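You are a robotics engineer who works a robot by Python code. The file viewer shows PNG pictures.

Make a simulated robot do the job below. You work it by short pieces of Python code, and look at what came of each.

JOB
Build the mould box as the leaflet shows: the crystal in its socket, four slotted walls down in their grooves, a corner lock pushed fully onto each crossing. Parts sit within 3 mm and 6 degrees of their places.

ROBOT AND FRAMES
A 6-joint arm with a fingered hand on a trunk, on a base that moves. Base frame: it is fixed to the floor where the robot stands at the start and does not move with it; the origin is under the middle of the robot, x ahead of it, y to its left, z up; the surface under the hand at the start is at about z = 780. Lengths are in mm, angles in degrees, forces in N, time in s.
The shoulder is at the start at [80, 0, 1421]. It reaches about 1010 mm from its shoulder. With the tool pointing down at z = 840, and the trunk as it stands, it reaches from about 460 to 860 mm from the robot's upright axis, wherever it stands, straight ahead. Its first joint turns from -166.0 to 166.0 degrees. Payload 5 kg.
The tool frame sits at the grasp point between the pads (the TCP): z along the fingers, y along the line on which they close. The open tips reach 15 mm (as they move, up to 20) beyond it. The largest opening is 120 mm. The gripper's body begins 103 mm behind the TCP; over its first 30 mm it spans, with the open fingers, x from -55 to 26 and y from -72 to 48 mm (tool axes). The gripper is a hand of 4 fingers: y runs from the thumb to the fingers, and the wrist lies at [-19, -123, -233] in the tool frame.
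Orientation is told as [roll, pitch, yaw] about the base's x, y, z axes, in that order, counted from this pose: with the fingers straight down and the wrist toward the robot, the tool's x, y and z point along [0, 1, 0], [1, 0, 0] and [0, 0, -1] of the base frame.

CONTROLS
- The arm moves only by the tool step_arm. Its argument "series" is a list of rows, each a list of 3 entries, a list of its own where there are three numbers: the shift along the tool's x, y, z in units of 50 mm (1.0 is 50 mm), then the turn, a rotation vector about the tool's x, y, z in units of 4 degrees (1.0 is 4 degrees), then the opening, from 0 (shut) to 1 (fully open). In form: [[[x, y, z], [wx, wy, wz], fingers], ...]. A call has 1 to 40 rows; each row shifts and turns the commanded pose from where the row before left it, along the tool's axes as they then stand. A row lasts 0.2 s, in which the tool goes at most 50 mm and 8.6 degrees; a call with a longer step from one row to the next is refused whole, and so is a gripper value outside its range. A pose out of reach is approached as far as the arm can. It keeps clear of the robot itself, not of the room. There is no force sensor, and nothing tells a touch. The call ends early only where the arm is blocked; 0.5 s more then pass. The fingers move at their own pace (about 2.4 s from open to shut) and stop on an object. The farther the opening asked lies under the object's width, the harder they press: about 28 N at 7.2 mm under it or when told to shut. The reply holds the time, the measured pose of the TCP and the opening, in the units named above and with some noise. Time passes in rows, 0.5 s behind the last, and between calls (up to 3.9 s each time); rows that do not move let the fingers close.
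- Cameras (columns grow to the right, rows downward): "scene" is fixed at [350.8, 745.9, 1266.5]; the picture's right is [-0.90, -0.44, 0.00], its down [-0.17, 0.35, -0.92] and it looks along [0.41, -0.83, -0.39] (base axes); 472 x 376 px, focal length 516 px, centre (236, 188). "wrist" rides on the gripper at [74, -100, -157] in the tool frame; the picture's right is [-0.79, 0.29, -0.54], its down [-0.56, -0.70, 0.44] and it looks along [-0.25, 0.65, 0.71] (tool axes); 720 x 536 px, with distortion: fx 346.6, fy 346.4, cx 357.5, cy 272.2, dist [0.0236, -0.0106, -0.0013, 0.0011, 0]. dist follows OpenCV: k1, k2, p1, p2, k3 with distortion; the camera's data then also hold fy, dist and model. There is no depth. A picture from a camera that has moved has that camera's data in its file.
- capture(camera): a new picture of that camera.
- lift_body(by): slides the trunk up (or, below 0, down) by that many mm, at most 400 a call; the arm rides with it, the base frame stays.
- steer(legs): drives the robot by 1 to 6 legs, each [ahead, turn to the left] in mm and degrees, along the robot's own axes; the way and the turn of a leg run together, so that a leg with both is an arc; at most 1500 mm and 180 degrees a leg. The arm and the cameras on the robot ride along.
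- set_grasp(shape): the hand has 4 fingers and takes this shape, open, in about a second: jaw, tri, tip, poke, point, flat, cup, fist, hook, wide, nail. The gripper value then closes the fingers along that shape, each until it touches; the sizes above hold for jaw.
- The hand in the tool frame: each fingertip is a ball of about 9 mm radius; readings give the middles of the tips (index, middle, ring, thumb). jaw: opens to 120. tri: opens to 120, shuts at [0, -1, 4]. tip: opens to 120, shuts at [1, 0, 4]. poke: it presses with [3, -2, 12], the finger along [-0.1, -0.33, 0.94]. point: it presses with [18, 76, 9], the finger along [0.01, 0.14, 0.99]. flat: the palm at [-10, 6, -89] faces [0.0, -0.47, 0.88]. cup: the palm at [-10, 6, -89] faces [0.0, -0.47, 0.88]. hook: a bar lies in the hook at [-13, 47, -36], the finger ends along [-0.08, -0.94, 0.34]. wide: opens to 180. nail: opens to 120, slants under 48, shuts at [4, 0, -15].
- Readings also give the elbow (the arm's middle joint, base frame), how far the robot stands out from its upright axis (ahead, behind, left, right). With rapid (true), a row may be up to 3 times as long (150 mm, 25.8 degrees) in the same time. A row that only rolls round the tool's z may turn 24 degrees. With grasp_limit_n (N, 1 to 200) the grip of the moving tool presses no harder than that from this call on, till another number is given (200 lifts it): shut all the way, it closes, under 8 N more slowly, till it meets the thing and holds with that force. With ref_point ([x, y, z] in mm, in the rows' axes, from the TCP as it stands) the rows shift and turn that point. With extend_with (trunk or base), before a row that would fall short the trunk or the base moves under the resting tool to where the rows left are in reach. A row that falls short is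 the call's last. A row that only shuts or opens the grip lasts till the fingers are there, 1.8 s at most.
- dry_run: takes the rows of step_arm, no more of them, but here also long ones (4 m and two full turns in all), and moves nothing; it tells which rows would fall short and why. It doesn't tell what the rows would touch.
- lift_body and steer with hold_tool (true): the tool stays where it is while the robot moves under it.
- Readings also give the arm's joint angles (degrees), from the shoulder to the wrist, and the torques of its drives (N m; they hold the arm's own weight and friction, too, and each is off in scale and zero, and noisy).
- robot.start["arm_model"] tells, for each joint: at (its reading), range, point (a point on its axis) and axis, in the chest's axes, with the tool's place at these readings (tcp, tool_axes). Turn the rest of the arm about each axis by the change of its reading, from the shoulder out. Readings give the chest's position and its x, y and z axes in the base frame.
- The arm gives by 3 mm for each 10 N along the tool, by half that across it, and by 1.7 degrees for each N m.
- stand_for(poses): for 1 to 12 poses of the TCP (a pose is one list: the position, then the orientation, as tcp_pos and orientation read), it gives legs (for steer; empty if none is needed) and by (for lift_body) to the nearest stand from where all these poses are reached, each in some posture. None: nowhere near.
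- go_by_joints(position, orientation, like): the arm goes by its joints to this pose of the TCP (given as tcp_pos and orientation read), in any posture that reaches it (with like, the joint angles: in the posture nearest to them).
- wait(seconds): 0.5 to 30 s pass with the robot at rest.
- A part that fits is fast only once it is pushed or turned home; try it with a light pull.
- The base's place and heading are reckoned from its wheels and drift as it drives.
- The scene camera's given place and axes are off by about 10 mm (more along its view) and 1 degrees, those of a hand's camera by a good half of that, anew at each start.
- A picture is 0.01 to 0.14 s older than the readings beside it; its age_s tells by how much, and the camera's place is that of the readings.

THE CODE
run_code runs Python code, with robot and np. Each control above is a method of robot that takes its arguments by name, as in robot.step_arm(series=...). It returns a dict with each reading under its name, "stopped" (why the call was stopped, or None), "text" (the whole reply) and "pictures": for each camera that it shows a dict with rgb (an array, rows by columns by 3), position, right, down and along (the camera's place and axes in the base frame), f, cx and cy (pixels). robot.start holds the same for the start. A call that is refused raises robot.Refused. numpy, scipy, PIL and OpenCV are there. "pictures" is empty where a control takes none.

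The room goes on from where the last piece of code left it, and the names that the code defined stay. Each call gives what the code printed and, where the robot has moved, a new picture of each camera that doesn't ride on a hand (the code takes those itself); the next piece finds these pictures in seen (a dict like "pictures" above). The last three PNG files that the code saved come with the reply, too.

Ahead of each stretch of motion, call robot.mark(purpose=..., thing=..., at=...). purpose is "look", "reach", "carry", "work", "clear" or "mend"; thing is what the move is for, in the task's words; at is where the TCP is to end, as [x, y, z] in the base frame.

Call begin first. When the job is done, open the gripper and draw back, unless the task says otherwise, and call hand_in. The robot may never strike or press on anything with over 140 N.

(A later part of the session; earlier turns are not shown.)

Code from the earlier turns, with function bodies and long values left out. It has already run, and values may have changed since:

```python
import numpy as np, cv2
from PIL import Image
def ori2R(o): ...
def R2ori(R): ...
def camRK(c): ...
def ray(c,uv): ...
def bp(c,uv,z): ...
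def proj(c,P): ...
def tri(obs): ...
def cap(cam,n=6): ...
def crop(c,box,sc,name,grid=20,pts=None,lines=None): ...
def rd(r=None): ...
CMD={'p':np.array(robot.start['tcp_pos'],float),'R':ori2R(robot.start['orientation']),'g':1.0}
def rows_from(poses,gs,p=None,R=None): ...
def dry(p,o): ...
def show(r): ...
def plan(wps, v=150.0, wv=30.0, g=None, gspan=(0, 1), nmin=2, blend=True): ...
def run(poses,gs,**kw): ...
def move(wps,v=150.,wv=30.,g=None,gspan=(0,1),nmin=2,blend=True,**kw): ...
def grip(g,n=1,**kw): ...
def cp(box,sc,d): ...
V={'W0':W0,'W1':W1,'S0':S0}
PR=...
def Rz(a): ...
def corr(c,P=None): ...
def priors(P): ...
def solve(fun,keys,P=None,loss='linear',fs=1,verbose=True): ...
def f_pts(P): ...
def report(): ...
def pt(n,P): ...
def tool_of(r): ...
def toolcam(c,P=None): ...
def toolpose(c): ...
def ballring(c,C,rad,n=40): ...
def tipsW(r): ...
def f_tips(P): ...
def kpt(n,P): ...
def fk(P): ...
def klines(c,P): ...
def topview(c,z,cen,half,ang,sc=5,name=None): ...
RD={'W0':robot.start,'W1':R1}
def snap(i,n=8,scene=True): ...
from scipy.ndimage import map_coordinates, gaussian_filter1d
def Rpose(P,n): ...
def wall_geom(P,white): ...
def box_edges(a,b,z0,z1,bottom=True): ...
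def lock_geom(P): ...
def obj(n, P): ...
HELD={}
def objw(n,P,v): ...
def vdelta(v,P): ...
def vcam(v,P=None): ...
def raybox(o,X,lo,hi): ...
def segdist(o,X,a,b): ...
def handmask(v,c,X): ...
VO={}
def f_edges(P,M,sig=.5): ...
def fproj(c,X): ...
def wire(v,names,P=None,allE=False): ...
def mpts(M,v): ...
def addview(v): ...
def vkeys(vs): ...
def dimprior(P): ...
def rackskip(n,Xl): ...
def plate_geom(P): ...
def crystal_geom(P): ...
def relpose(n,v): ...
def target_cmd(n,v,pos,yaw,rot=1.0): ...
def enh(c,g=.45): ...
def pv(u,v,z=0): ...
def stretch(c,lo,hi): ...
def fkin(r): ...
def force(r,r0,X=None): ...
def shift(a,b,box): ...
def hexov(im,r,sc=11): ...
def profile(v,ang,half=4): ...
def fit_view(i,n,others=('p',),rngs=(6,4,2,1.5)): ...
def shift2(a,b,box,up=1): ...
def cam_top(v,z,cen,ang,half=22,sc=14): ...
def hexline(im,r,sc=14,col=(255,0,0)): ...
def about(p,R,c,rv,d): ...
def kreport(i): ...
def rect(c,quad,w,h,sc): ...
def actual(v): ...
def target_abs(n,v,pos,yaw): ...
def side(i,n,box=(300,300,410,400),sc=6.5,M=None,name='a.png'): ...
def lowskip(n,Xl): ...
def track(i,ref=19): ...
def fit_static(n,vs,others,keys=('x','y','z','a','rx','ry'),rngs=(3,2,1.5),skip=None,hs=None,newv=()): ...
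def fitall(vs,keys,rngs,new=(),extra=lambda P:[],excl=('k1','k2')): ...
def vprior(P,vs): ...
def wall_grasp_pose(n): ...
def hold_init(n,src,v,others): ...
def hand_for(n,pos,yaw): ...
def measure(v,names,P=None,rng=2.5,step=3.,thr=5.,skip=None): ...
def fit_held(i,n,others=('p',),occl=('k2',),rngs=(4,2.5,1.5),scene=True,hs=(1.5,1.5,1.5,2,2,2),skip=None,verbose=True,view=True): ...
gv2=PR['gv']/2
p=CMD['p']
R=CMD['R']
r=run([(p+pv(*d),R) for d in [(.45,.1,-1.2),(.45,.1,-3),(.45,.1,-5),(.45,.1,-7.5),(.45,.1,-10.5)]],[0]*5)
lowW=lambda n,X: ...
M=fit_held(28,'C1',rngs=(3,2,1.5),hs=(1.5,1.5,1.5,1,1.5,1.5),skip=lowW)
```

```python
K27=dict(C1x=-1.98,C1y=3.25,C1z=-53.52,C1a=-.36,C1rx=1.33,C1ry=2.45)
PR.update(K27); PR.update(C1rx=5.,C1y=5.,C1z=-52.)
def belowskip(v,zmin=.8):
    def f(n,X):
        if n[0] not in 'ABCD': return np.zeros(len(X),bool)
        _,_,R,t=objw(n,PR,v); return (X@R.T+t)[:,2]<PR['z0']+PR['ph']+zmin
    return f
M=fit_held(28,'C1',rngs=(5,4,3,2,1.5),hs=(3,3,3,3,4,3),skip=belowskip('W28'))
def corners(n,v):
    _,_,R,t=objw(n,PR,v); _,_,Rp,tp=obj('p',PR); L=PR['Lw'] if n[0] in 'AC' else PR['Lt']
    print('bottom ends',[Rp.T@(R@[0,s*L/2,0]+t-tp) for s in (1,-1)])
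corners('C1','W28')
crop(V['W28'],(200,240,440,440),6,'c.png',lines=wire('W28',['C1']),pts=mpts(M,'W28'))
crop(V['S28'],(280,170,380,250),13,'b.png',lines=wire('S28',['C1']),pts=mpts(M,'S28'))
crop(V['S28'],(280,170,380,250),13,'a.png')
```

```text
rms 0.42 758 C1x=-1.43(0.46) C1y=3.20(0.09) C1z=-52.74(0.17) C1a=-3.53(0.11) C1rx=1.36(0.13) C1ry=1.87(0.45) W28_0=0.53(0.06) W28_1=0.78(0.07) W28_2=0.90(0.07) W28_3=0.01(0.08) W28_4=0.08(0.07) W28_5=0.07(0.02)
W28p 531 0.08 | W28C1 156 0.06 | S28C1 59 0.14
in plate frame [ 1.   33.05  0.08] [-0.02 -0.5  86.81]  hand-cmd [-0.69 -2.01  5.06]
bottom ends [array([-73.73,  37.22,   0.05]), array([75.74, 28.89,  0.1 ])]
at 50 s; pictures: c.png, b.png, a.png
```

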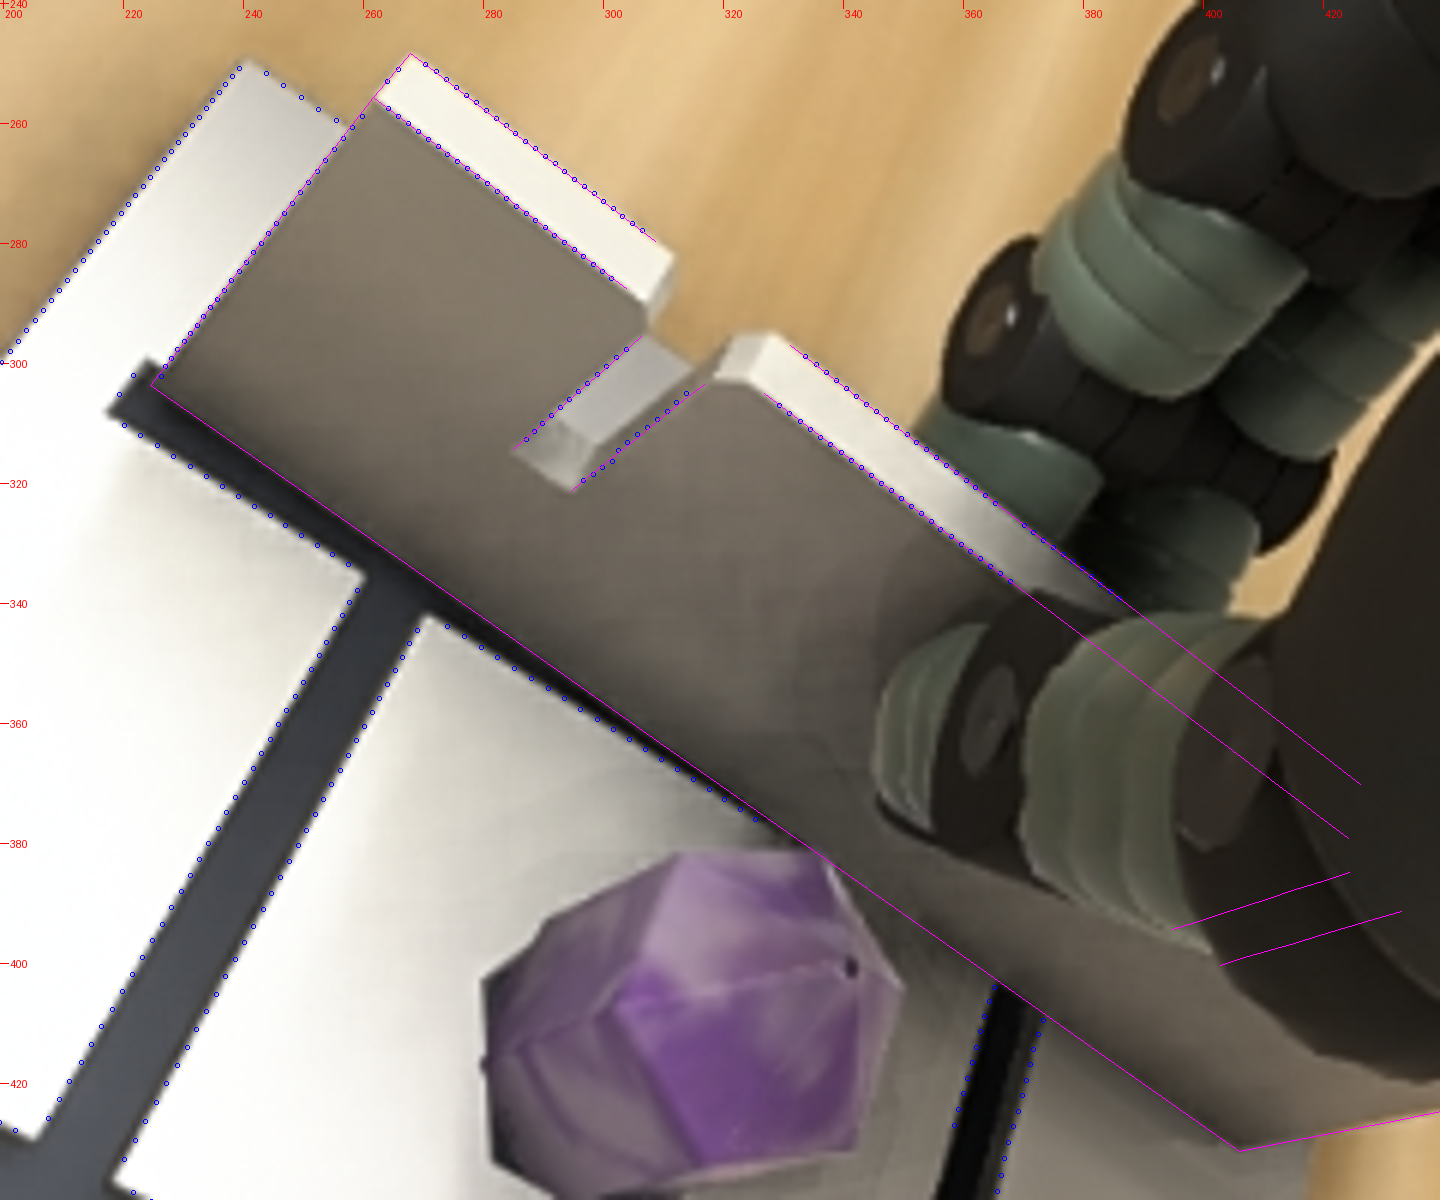

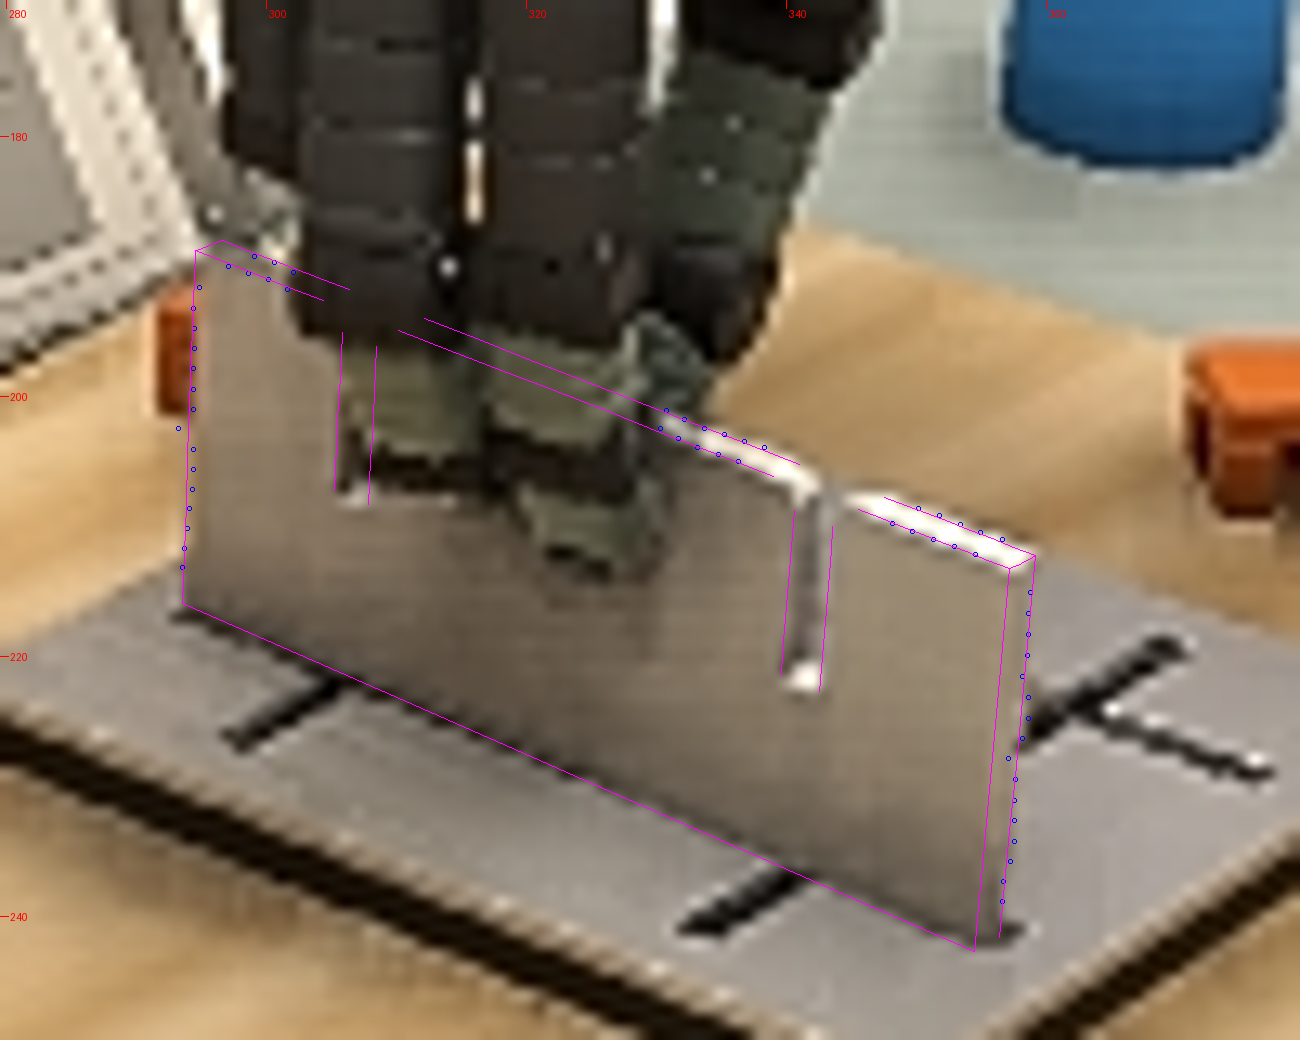

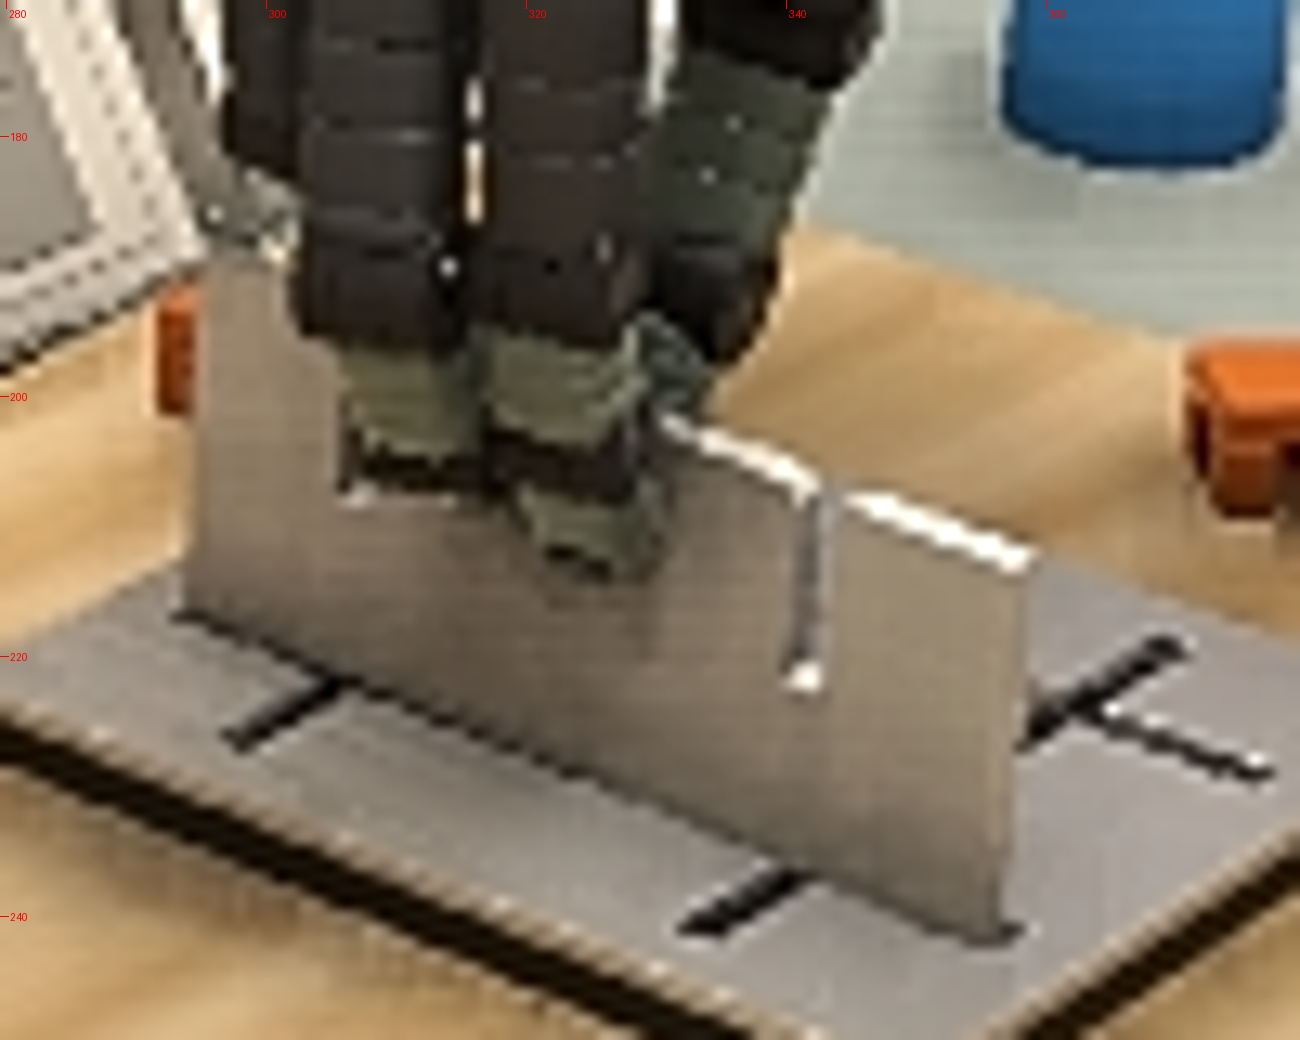

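```python
robot.mark(purpose='mend',thing='white wall',at=[605,-111,851])
p=CMD['p'];R=CMD['R']
r=run([(p+pv(*d),R) for d in [(-.3,0,4),(-.8,0,8.)]],[0]*2)
c=snap(29)
M=fit_held(29,'C1',rngs=(6,5,4,3,2,1.5),hs=(3,3,3,3,4,3)); print(force(r,RD['W27'])); corners('C1','W29')
crop(V['W29'],(200,240,440,440),6,'c.png',lines=wire('W29',['C1']),pts=mpts(M,'W29'))
```

```text
t 51.3 tcp [605.5, -111.5, 857.3] ori [-1.5, -2.2, 72.1] w 0.9 stopped None
  cmd [ 605.59 -110.96  857.14] [-1.37 -2.38 72.04] tips [[11.0, 9.1, 5.4], [-8.3, 7.4, 2.8], [-32.5, -5.9, -77.9], [2.1, -9.3, 2.6]]
  q [26.0, 25.5, 0.0, 73.6, 39.8, -100.9, -91.3] tau [-0.96, 21.25, -2.45, 8.75, 1.63, 0.21, -0.13]
mount [  74.07 -101.98 -156.42]
rms 0.44 863 C1x=-0.85(0.08) C1y=1.90(0.09) C1z=-53.38(0.14) C1a=-3.56(0.08) C1rx=-0.21(0.12) C1ry=1.26(0.07) W29_0=-0.20(0.06) W29_1=0.49(0.07) W29_2=1.14(0.07) W29_3=0.00(0.08) W29_4=0.07(0.06) W29_5=0.06(0.02)
W29p 525 0.07 | W29C1 225 0.07 | S29C1 101 0.23
in plate frame [ 0.28 33.2   2.02] [-1.5  -1.07 86.83]  hand-cmd [-1.91 -2.06 -0.41]
(array([-0.24, -0.24,  0.93]), array([ 0.53, -0.73, -0.53,  0.45,  0.15,  0.06,  0.03]))
bottom ends [array([-74.42,  37.38,   0.07]), array([74.99, 29.03,  3.98])]
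at 51 s; pictures: scene, c.png
```

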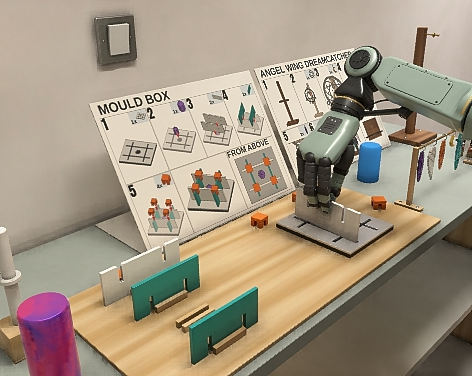

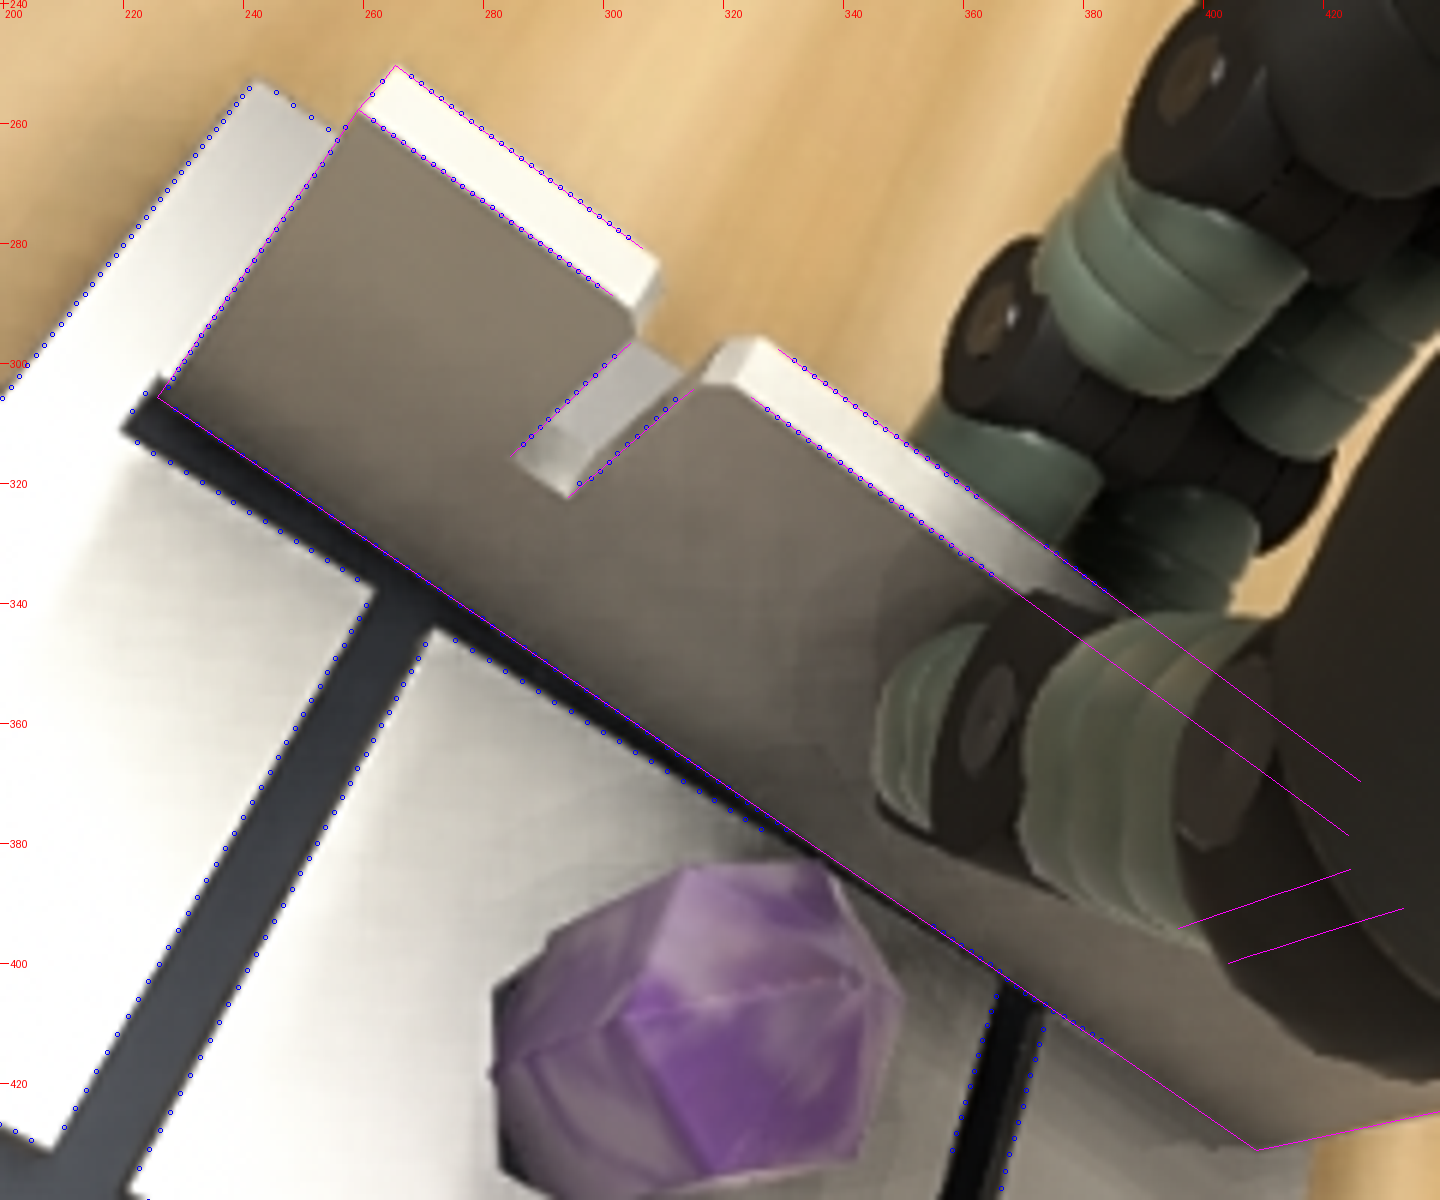

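```python
p,R=target_cmd('C1','W29',(0,gv2,2.5),90)
r=move([(CMD['p']+[0,0,1.5],CMD['R']),(p,R)],v=8,wv=8)
c=snap(30)
M=fit_held(30,'C1',rngs=(5,4,3,2,1.5),hs=(3,3,3,3,4,3)); corners('C1','W30')
crop(V['W30'],(200,240,440,440),6,'c.png',lines=wire('W30',['C1']),pts=mpts(M,'W30'))
Image.fromarray(np.hstack([np.array(crop(V[v],(335,250,435,400),4.5,None,grid=0)) for v in ('W25','W27','W30')])).save('a.png')
```

```text
t 52.5 tcp [606.0, -111.1, 857.8] ori [0.2, -1.3, 74.9] w 0.0 stopped None
  cmd [ 606.83 -110.55  857.51] [ 0.19 -1.41 75.17] tips [[12.3, 9.0, 5.1], [-8.4, 7.5, 4.0], [-32.5, -5.9, -77.9], [2.1, -9.3, 2.6]]
  q [25.1, 27.8, 0.0, 70.4, 38.7, -102.7, -92.7] tau [-0.81, 22.96, -1.94, 8.06, 1.48, -0.04, -0.07]
mount [  73.54  -99.84 -157.05]
rms 0.42 869 C1x=-1.35(0.07) C1y=2.82(0.09) C1z=-53.19(0.13) C1a=-3.75(0.08) C1rx=0.20(0.11) C1ry=1.57(0.06) W30_0=0.47(0.07) W30_1=-0.62(0.08) W30_2=0.75(0.08) W30_3=0.02(0.08) W30_4=-0.07(0.06) W30_5=-0.05(0.02)
W30p 534 0.08 | W30C1 222 0.05 | S30C1 101 0.10
in plate frame [-0.4  33.37  2.96] [ 0.44  0.24 89.4 ]  hand-cmd [-1.01 -1.41 -0.05]
bottom ends [array([-75.24,  34.16,   3.54]), array([74.45, 32.59,  2.38])]
at 53 s; pictures: scene, c.png, a.png
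```

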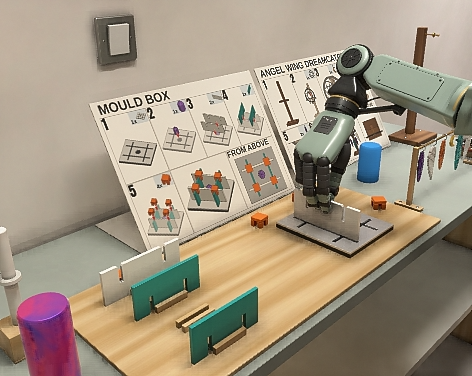

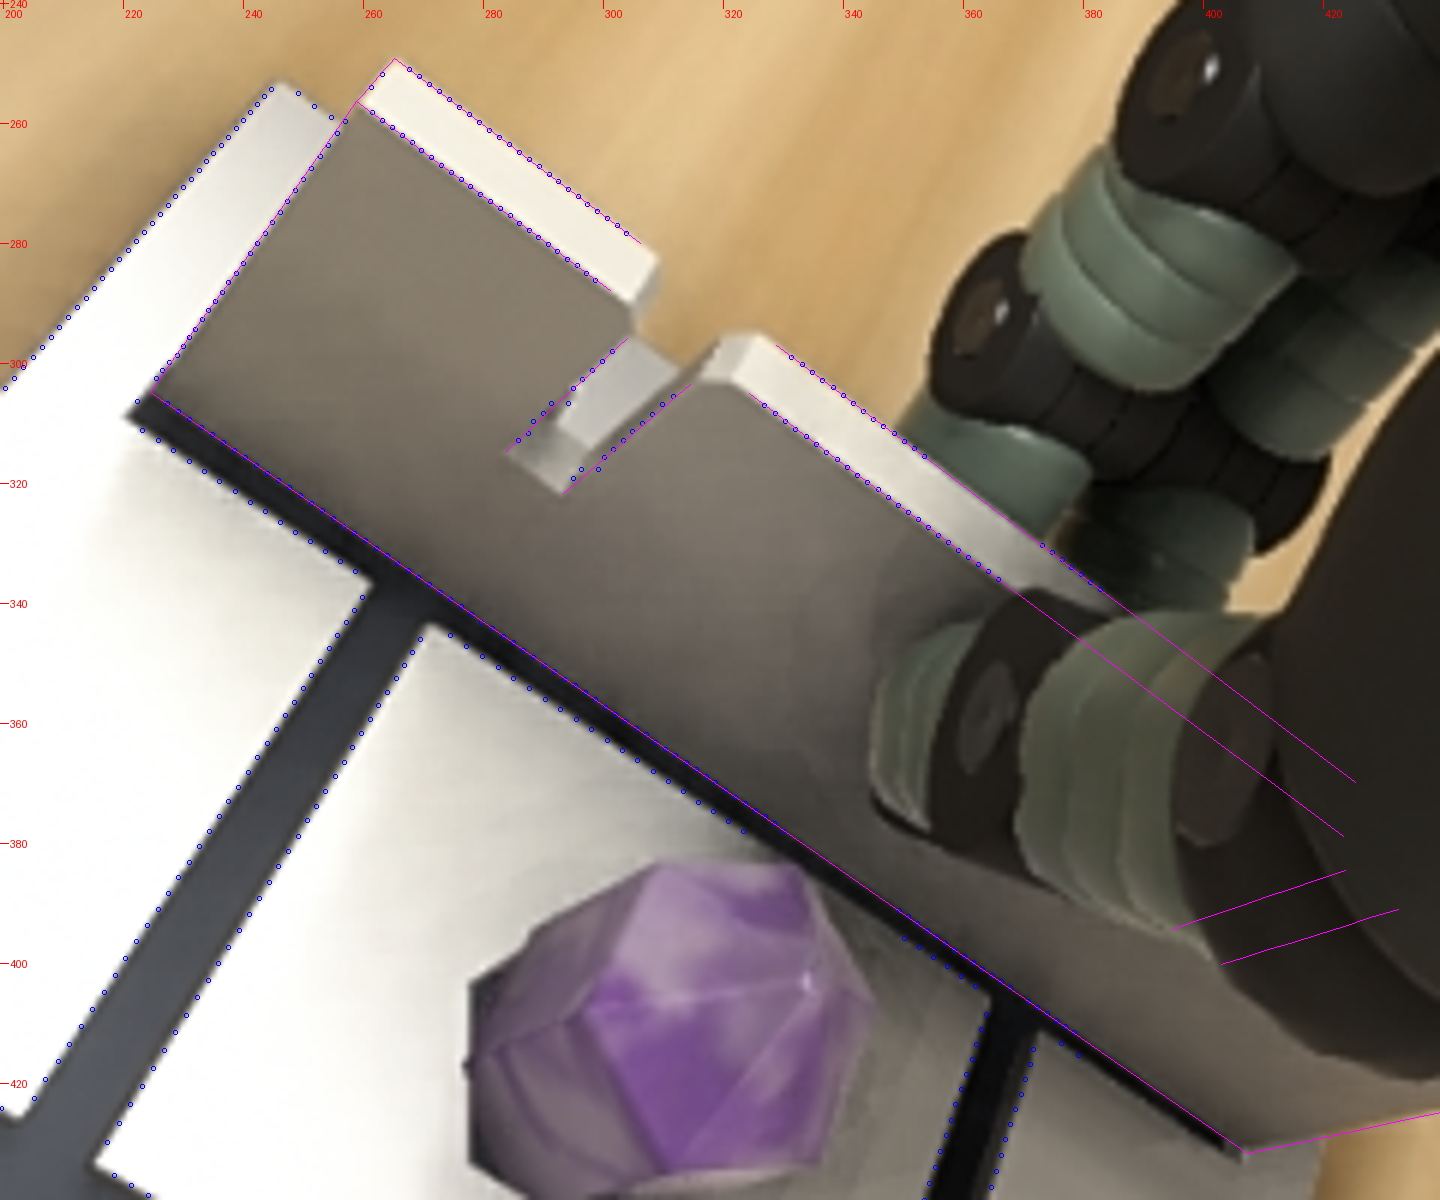

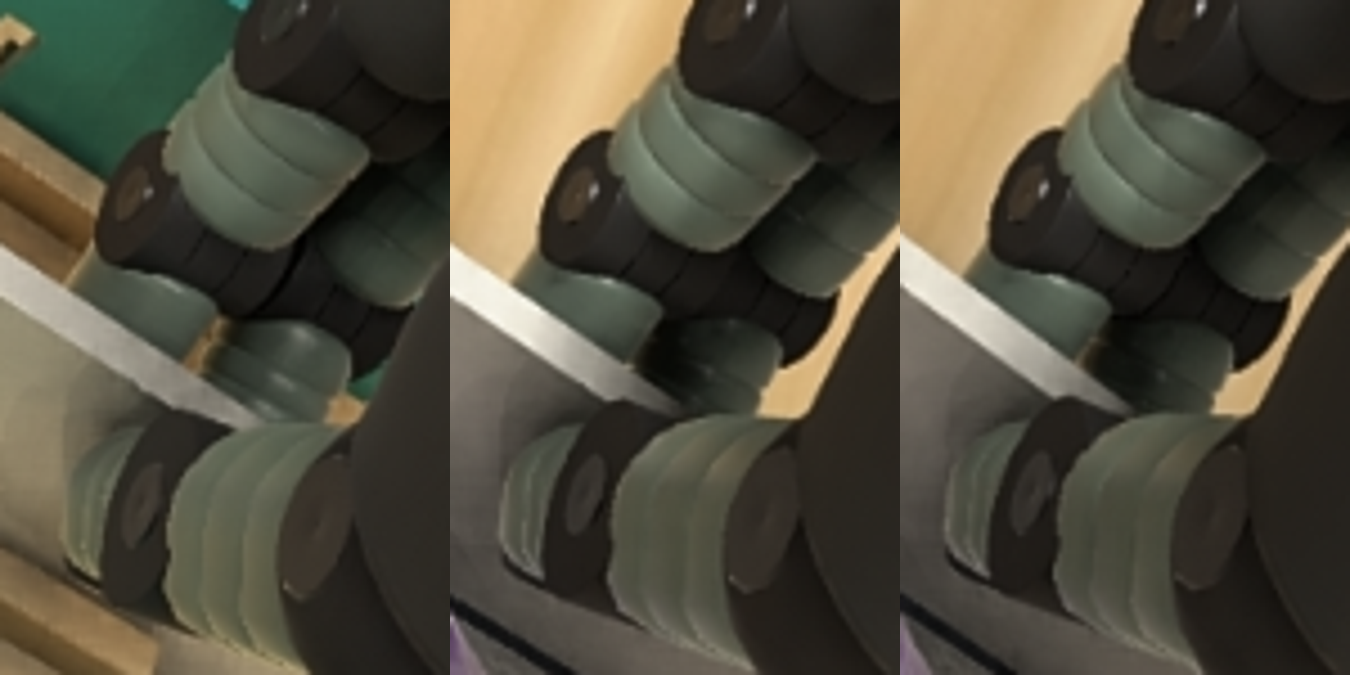

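```python
robot.mark(purpose='carry',thing='white wall',at=[605,-111,851])
p,R=target_cmd('C1','W30',(-.3,gv2,2.4),90.05)
r=run([(p,R),(p+[0,0,-1.],R),(p+[0,0,-2.5],R),(p+[0,0,-4.2],R)],[0]*4)
c=snap(31)
def wreport(i,n,ref,rngs=(5,4,3,2,1.5),below=True):
    w=f'W{i}'
    M=fit_held(i,n,rngs=rngs,hs=(3,3,3,3,4,3),skip=belowskip(w) if below else None,others=OTH,occl=OCC); corners(n,w); print('force',force(RD[w],RD[ref])[0])
    crop(V[w],(200,240,440,440),6,'c.png',lines=wire(w,[n]),pts=mpts(M,w))
OTH=('p',);OCC=('k2',)
wreport(31,'C1','W30')
```

```text
t 53.8 tcp [604.9, -111.9, 852.9] ori [0.0, -1.5, 75.7] w 1.2 stopped None
  cmd [ 606.3  -111.08  852.79] [-0.27 -1.61 75.83] tips [[12.3, 9.0, 5.1], [-9.9, 8.4, 3.9], [-32.5, -5.9, -77.9], [2.1, -9.3, 2.6]]
  q [25.2, 27.8, 0.0, 69.5, 38.7, -102.5, -94.0] tau [-0.81, 23.05, -1.91, 7.86, 1.43, -0.11, -0.12]
mount [  73.35 -100.05 -157.57]
rms 0.43 709 C1x=-1.70(0.54) C1y=2.47(0.10) C1z=-53.23(0.21) C1a=-3.82(0.13) C1rx=1.01(0.14) C1ry=2.36(0.53) W31_0=0.39(0.07) W31_1=0.26(0.09) W31_2=0.79(0.09) W31_3=0.13(0.10) W31_4=0.09(0.07) W31_5=0.10(0.02)
W31p 496 0.10 | W31C1 145 0.09 | S31C1 56 0.20
in plate frame [-0.8  32.59 -1.45] [ 1.23  0.8  90.27]  hand-cmd [-1.44 -1.22  0.31]
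bottom ends [array([-75.63,  32.27,   0.15]), array([74.03, 32.92, -3.05])]
force [0.12 0.14 0.04]
at 54 s; pictures: scene, c.png
```

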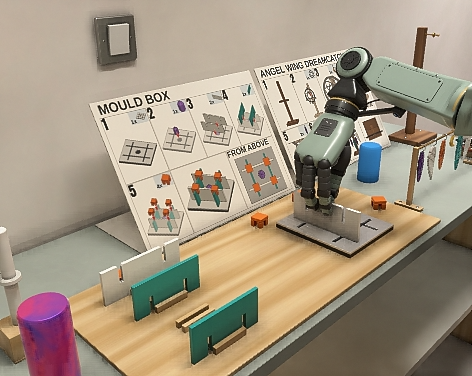

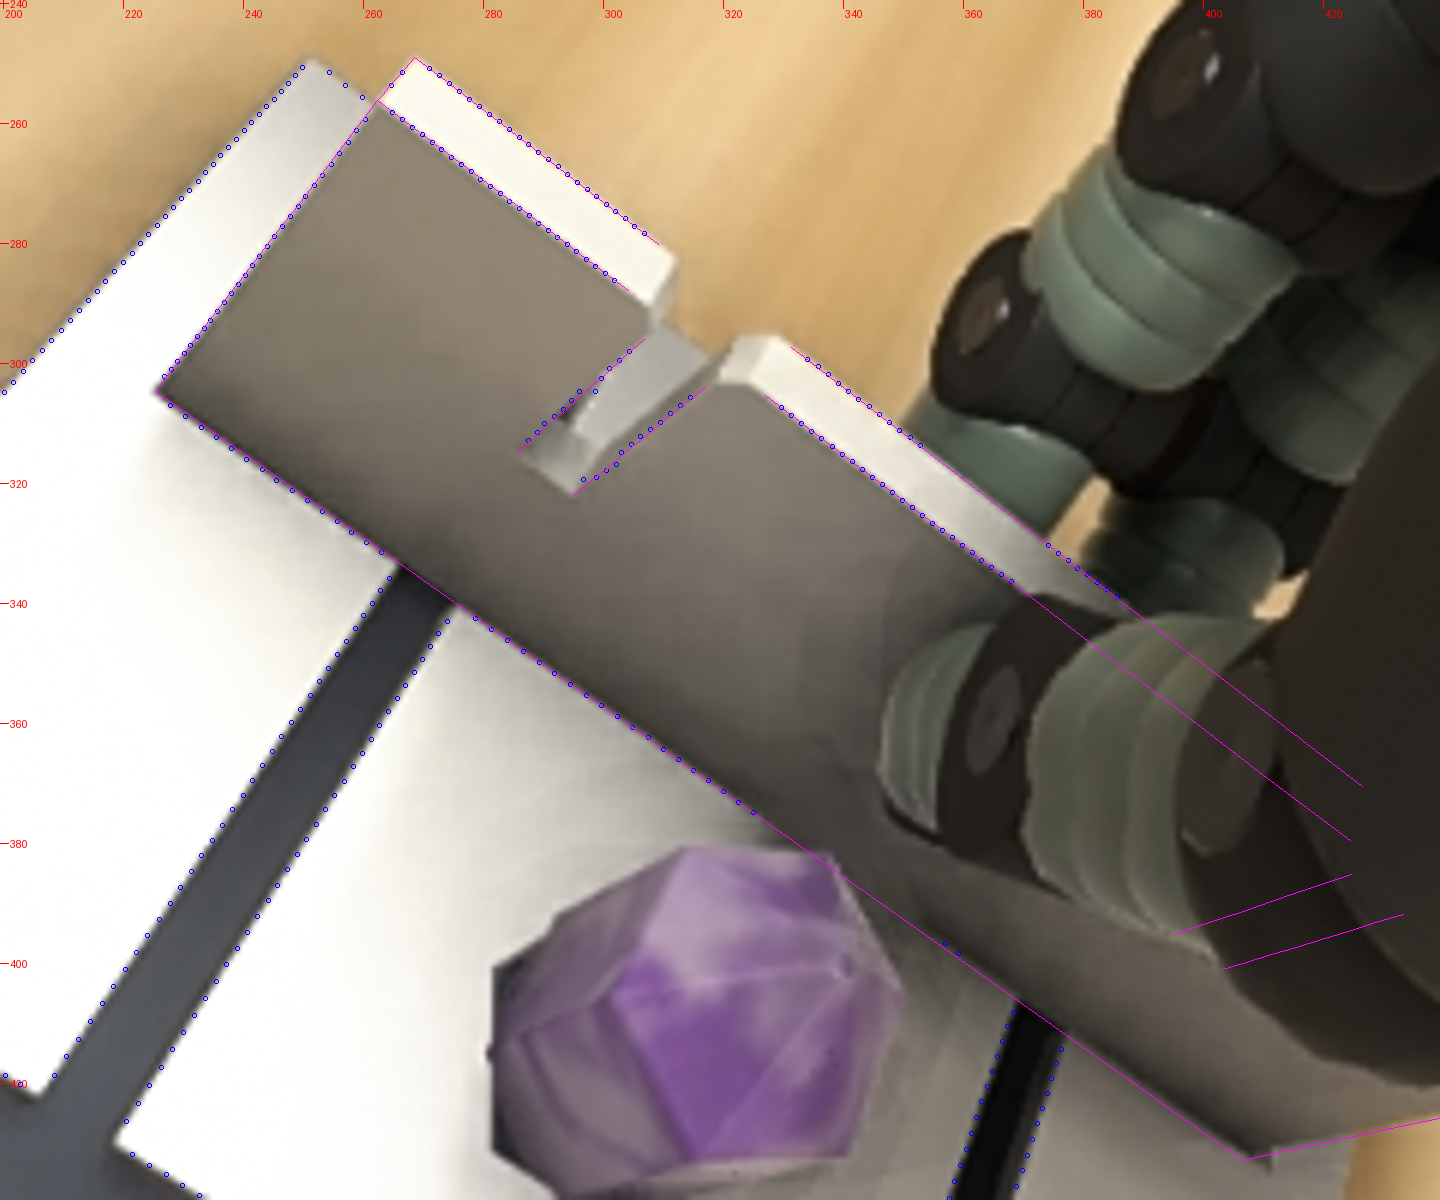

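```python
p=CMD['p'];R=CMD['R']
r=run([(p+pv(*d),R) for d in [(.7,.2,0),(1.3,.4,-.3),(1.3,.4,-1.2),(1.0,.3,-3.),(.8,.3,-5.)]],[0]*5)
c=snap(32); PR.update(C1rx=.3)
wreport(32,'C1','W30')
```

```text
t 55.2 tcp [608.8, -112.4, 851.9] ori [-0.3, -1.4, 75.7] w 1.0 stopped None
  cmd [ 607.15 -111.05  847.79] [-0.27 -1.61 75.83] tips [[13.5, 9.5, 5.6], [-10.9, 8.5, 2.5], [-32.5, -5.9, -77.9], [2.7, -9.8, 3.0]]
  q [25.2, 28.0, 0.0, 68.6, 38.7, -101.8, -94.6] tau [-0.57, 20.52, -2.14, 7.46, 1.01, 0.41, -0.26]
mount [  75.56 -101.43 -156.92]
rms 0.48 727 C1x=-1.53(0.48) C1y=3.24(0.10) C1z=-53.17(0.19) C1a=-4.24(0.12) C1rx=-0.11(0.14) C1ry=2.26(0.47) W32_0=0.90(0.07) W32_1=0.41(0.08) W32_2=-0.10(0.08) W32_3=0.09(0.09) W32_4=0.13(0.07) W32_5=0.06(0.02)
W32p 511 0.09 | W32C1 149 0.05 | S32C1 55 0.10
in plate frame [ 0.56 32.74 -3.78] [-0.09  0.67 89.83]  hand-cmd [-0.45 -1.86  2.93]
bottom ends [array([-74.28,  32.97,  -3.9 ]), array([75.41, 32.51, -3.65])]
force [-1.2  -0.1   4.87]
at 55 s; pictures: scene, c.png
```

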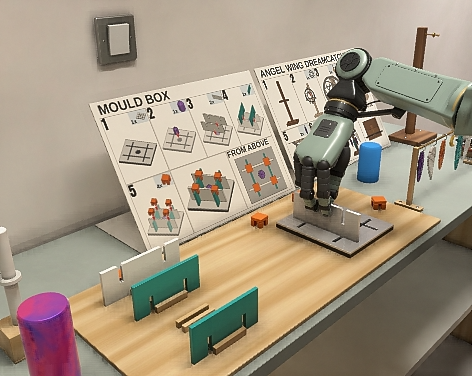

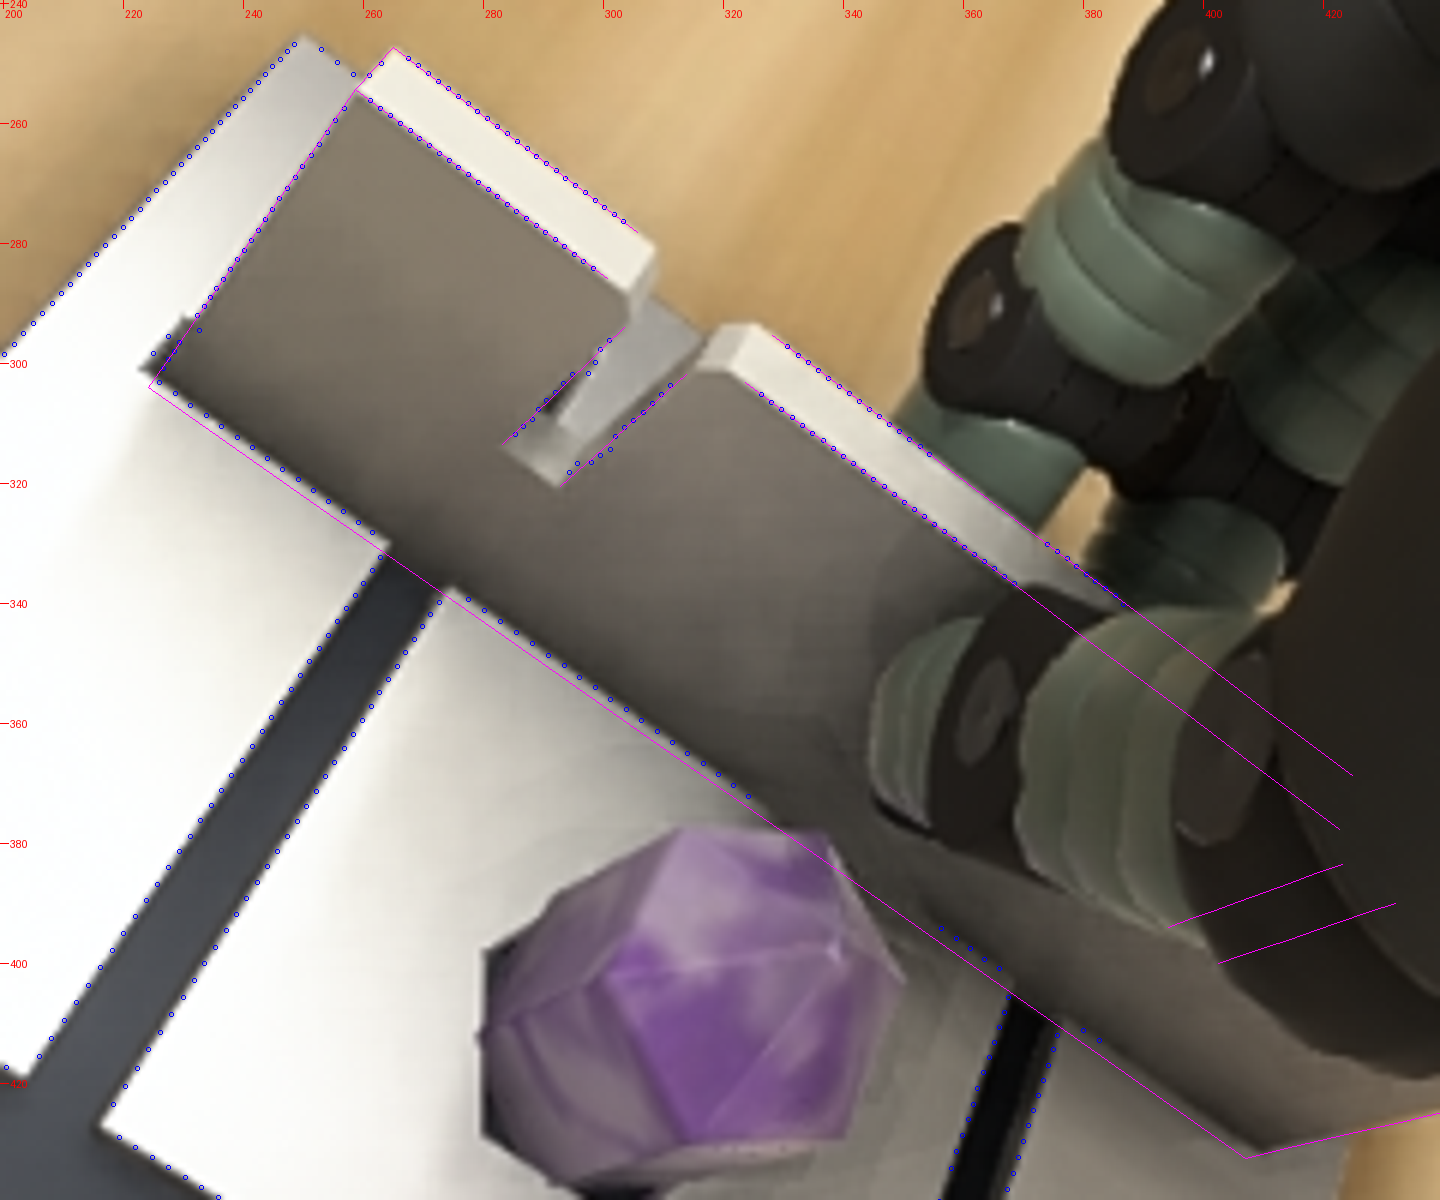

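```python
robot.mark(purpose='work',thing='white wall',at=[607,-112,850])
p=CMD['p'];R=CMD['R']
r=run([(p+pv(-.3,0,-2.),R),(p+pv(-.6,0,-4.),R)],[0]*2)
c=snap(33); wreport(33,'C1','W30',rngs=(2,1.5))
```

```text
t 55.8 tcp [608.5, -112.4, 851.4] ori [-0.6, -1.5, 75.7] w 1.3 stopped None
  cmd [ 606.58 -110.86  843.79] [-0.27 -1.61 75.83] tips [[12.9, 8.9, 5.4], [-10.9, 8.5, 2.5], [-32.5, -5.9, -77.9], [1.6, -9.8, 2.3]]
  q [25.2, 27.9, 0.0, 68.7, 38.7, -101.5, -94.7] tau [-1.54, 16.15, -1.98, 3.83, 0.01, 0.07, -0.26]
mount [  74.89 -100.6  -156.58]
rms 0.44 725 C1x=-1.86(0.49) C1y=3.36(0.11) C1z=-52.79(0.20) C1a=-4.27(0.13) C1rx=0.12(0.16) C1ry=2.46(0.48) W33_0=0.20(0.06) W33_1=-0.44(0.07) W33_2=0.25(0.08) W33_3=-0.01(0.08) W33_4=0.21(0.07) W33_5=-0.04(0.02)
W33p 510 0.09 | W33C1 147 0.07 | S33C1 56 0.13
in plate frame [ 0.54 32.49 -3.76] [-0.13  0.8  89.77]  hand-cmd [-0.04 -1.96  6.59]
bottom ends [array([-74.31,  32.79,  -3.93]), array([75.38, 32.19, -3.6 ])]
force [ 0.51 -0.78 12.91]
at 56 s; pictures: scene, c.png
```

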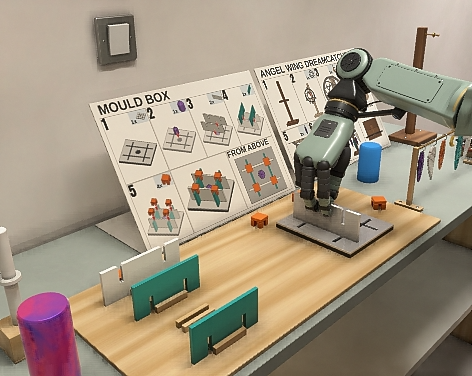

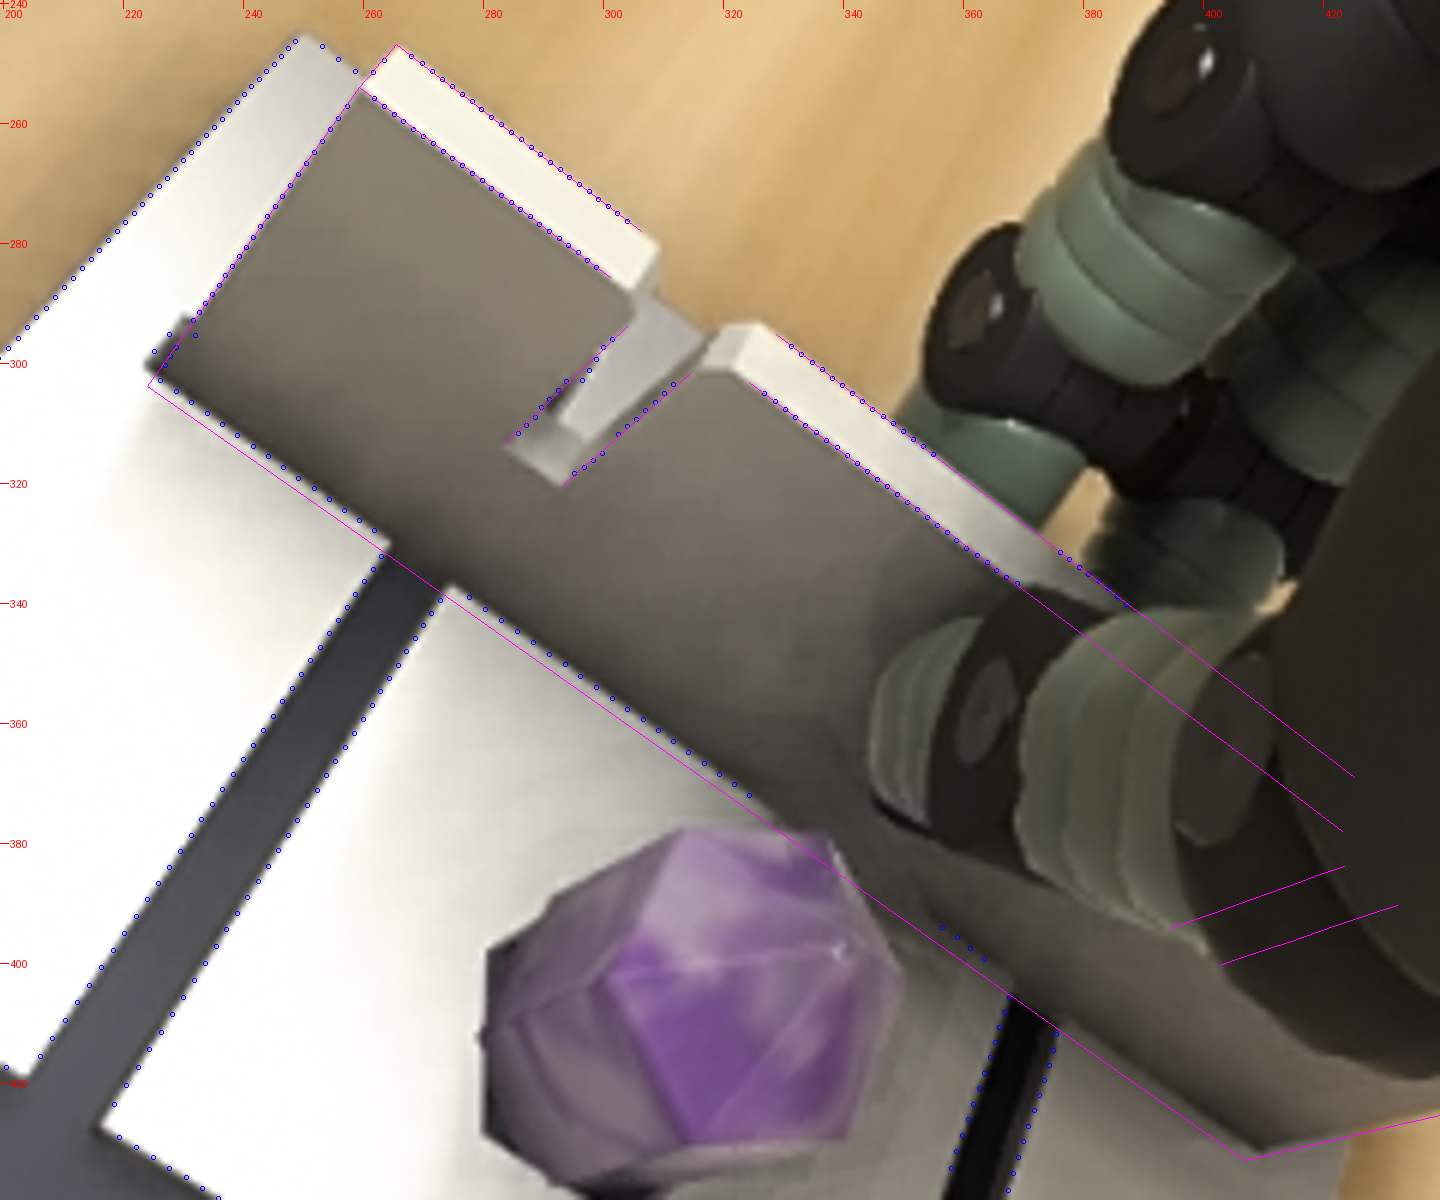

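```python
def release_rows(v,w_open,rise=30,dz0=0):
    pa,Ra=actual(v); R=CMD['R']; p=CMD['p'].copy(); p[2]=pa[2]+dz0
    poses=[(p+[0,0,-1.5],R),(p,R),(p,R),(p+[0,0,1],R),(p+[0,0,8],R),(p+[0,0,rise*.7],R),(p+[0,0,rise*1.2],R)]
    g=w_open/120
    return poses,[0,g*.6,g,g,g,g,g]
def chain(poses,gs,wps,**kw):
    sv=dict(CMD); CMD.update(p=poses[-1][0],R=poses[-1][1],g=gs[-1])
    a,b=plan(wps,**kw); CMD.update(sv); return poses+a,gs+b
robot.mark(purpose='clear',thing='white wall',at=[607,-111,888])
poses,gs=release_rows('W33',16)
r=run(poses,gs)
c=snap(34)
tgt,yaw=wall_grasp_pose('A')
robot.mark(purpose='reach',thing='white wall',at=[float(x) for x in tgt])
wps=[(CMD['p']+pv(15,50,14),[0,0,58]),(tgt+pv(-25,-70,60),[0,0,-5]),(tgt+pv(0,-2,36),[0,0,yaw]),(tgt+[0,0,22],[0,0,yaw])]
poses,gs=plan(wps,v=190,wv=38,g=28/120,gspan=(.2,.8)); print(robot.dry_run(series=rows_from(poses+[(tgt,ori2R([0,0,yaw]))],gs+[gs[-1]]))['text'])
crop(V['W34'],(180,220,460,480),5,'a.png')
```

```text
t 58.3 tcp [607.0, -111.3, 886.8] ori [-0.3, -1.5, 75.7] w 17.4 stopped None
  cmd [ 606.58 -110.86  886.38] [-0.27 -1.61 75.83] tips [[12.7, 17.5, 4.7], [-10.7, 16.7, 4.4], [-33.0, -8.3, -65.0], [1.0, -17.6, 3.2]]
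  q [25.1, 28.1, 0.0, 74.7, 39.6, -106.5, -90.6] tau [-0.76, 22.71, -2.03, 8.08, 1.54, 0.01, -0.09]
mount [  73.93  -99.79 -158.06]
every row is in reach
fingertips at the last pose, as now bent (base frame): [[834.0, 187.0, 837.0], [827.0, 165.0, 838.0], [797.0, 152.0, 907.0], [798.0, 187.0, 839.0]]
at 58 s; pictures: scene, a.png
```

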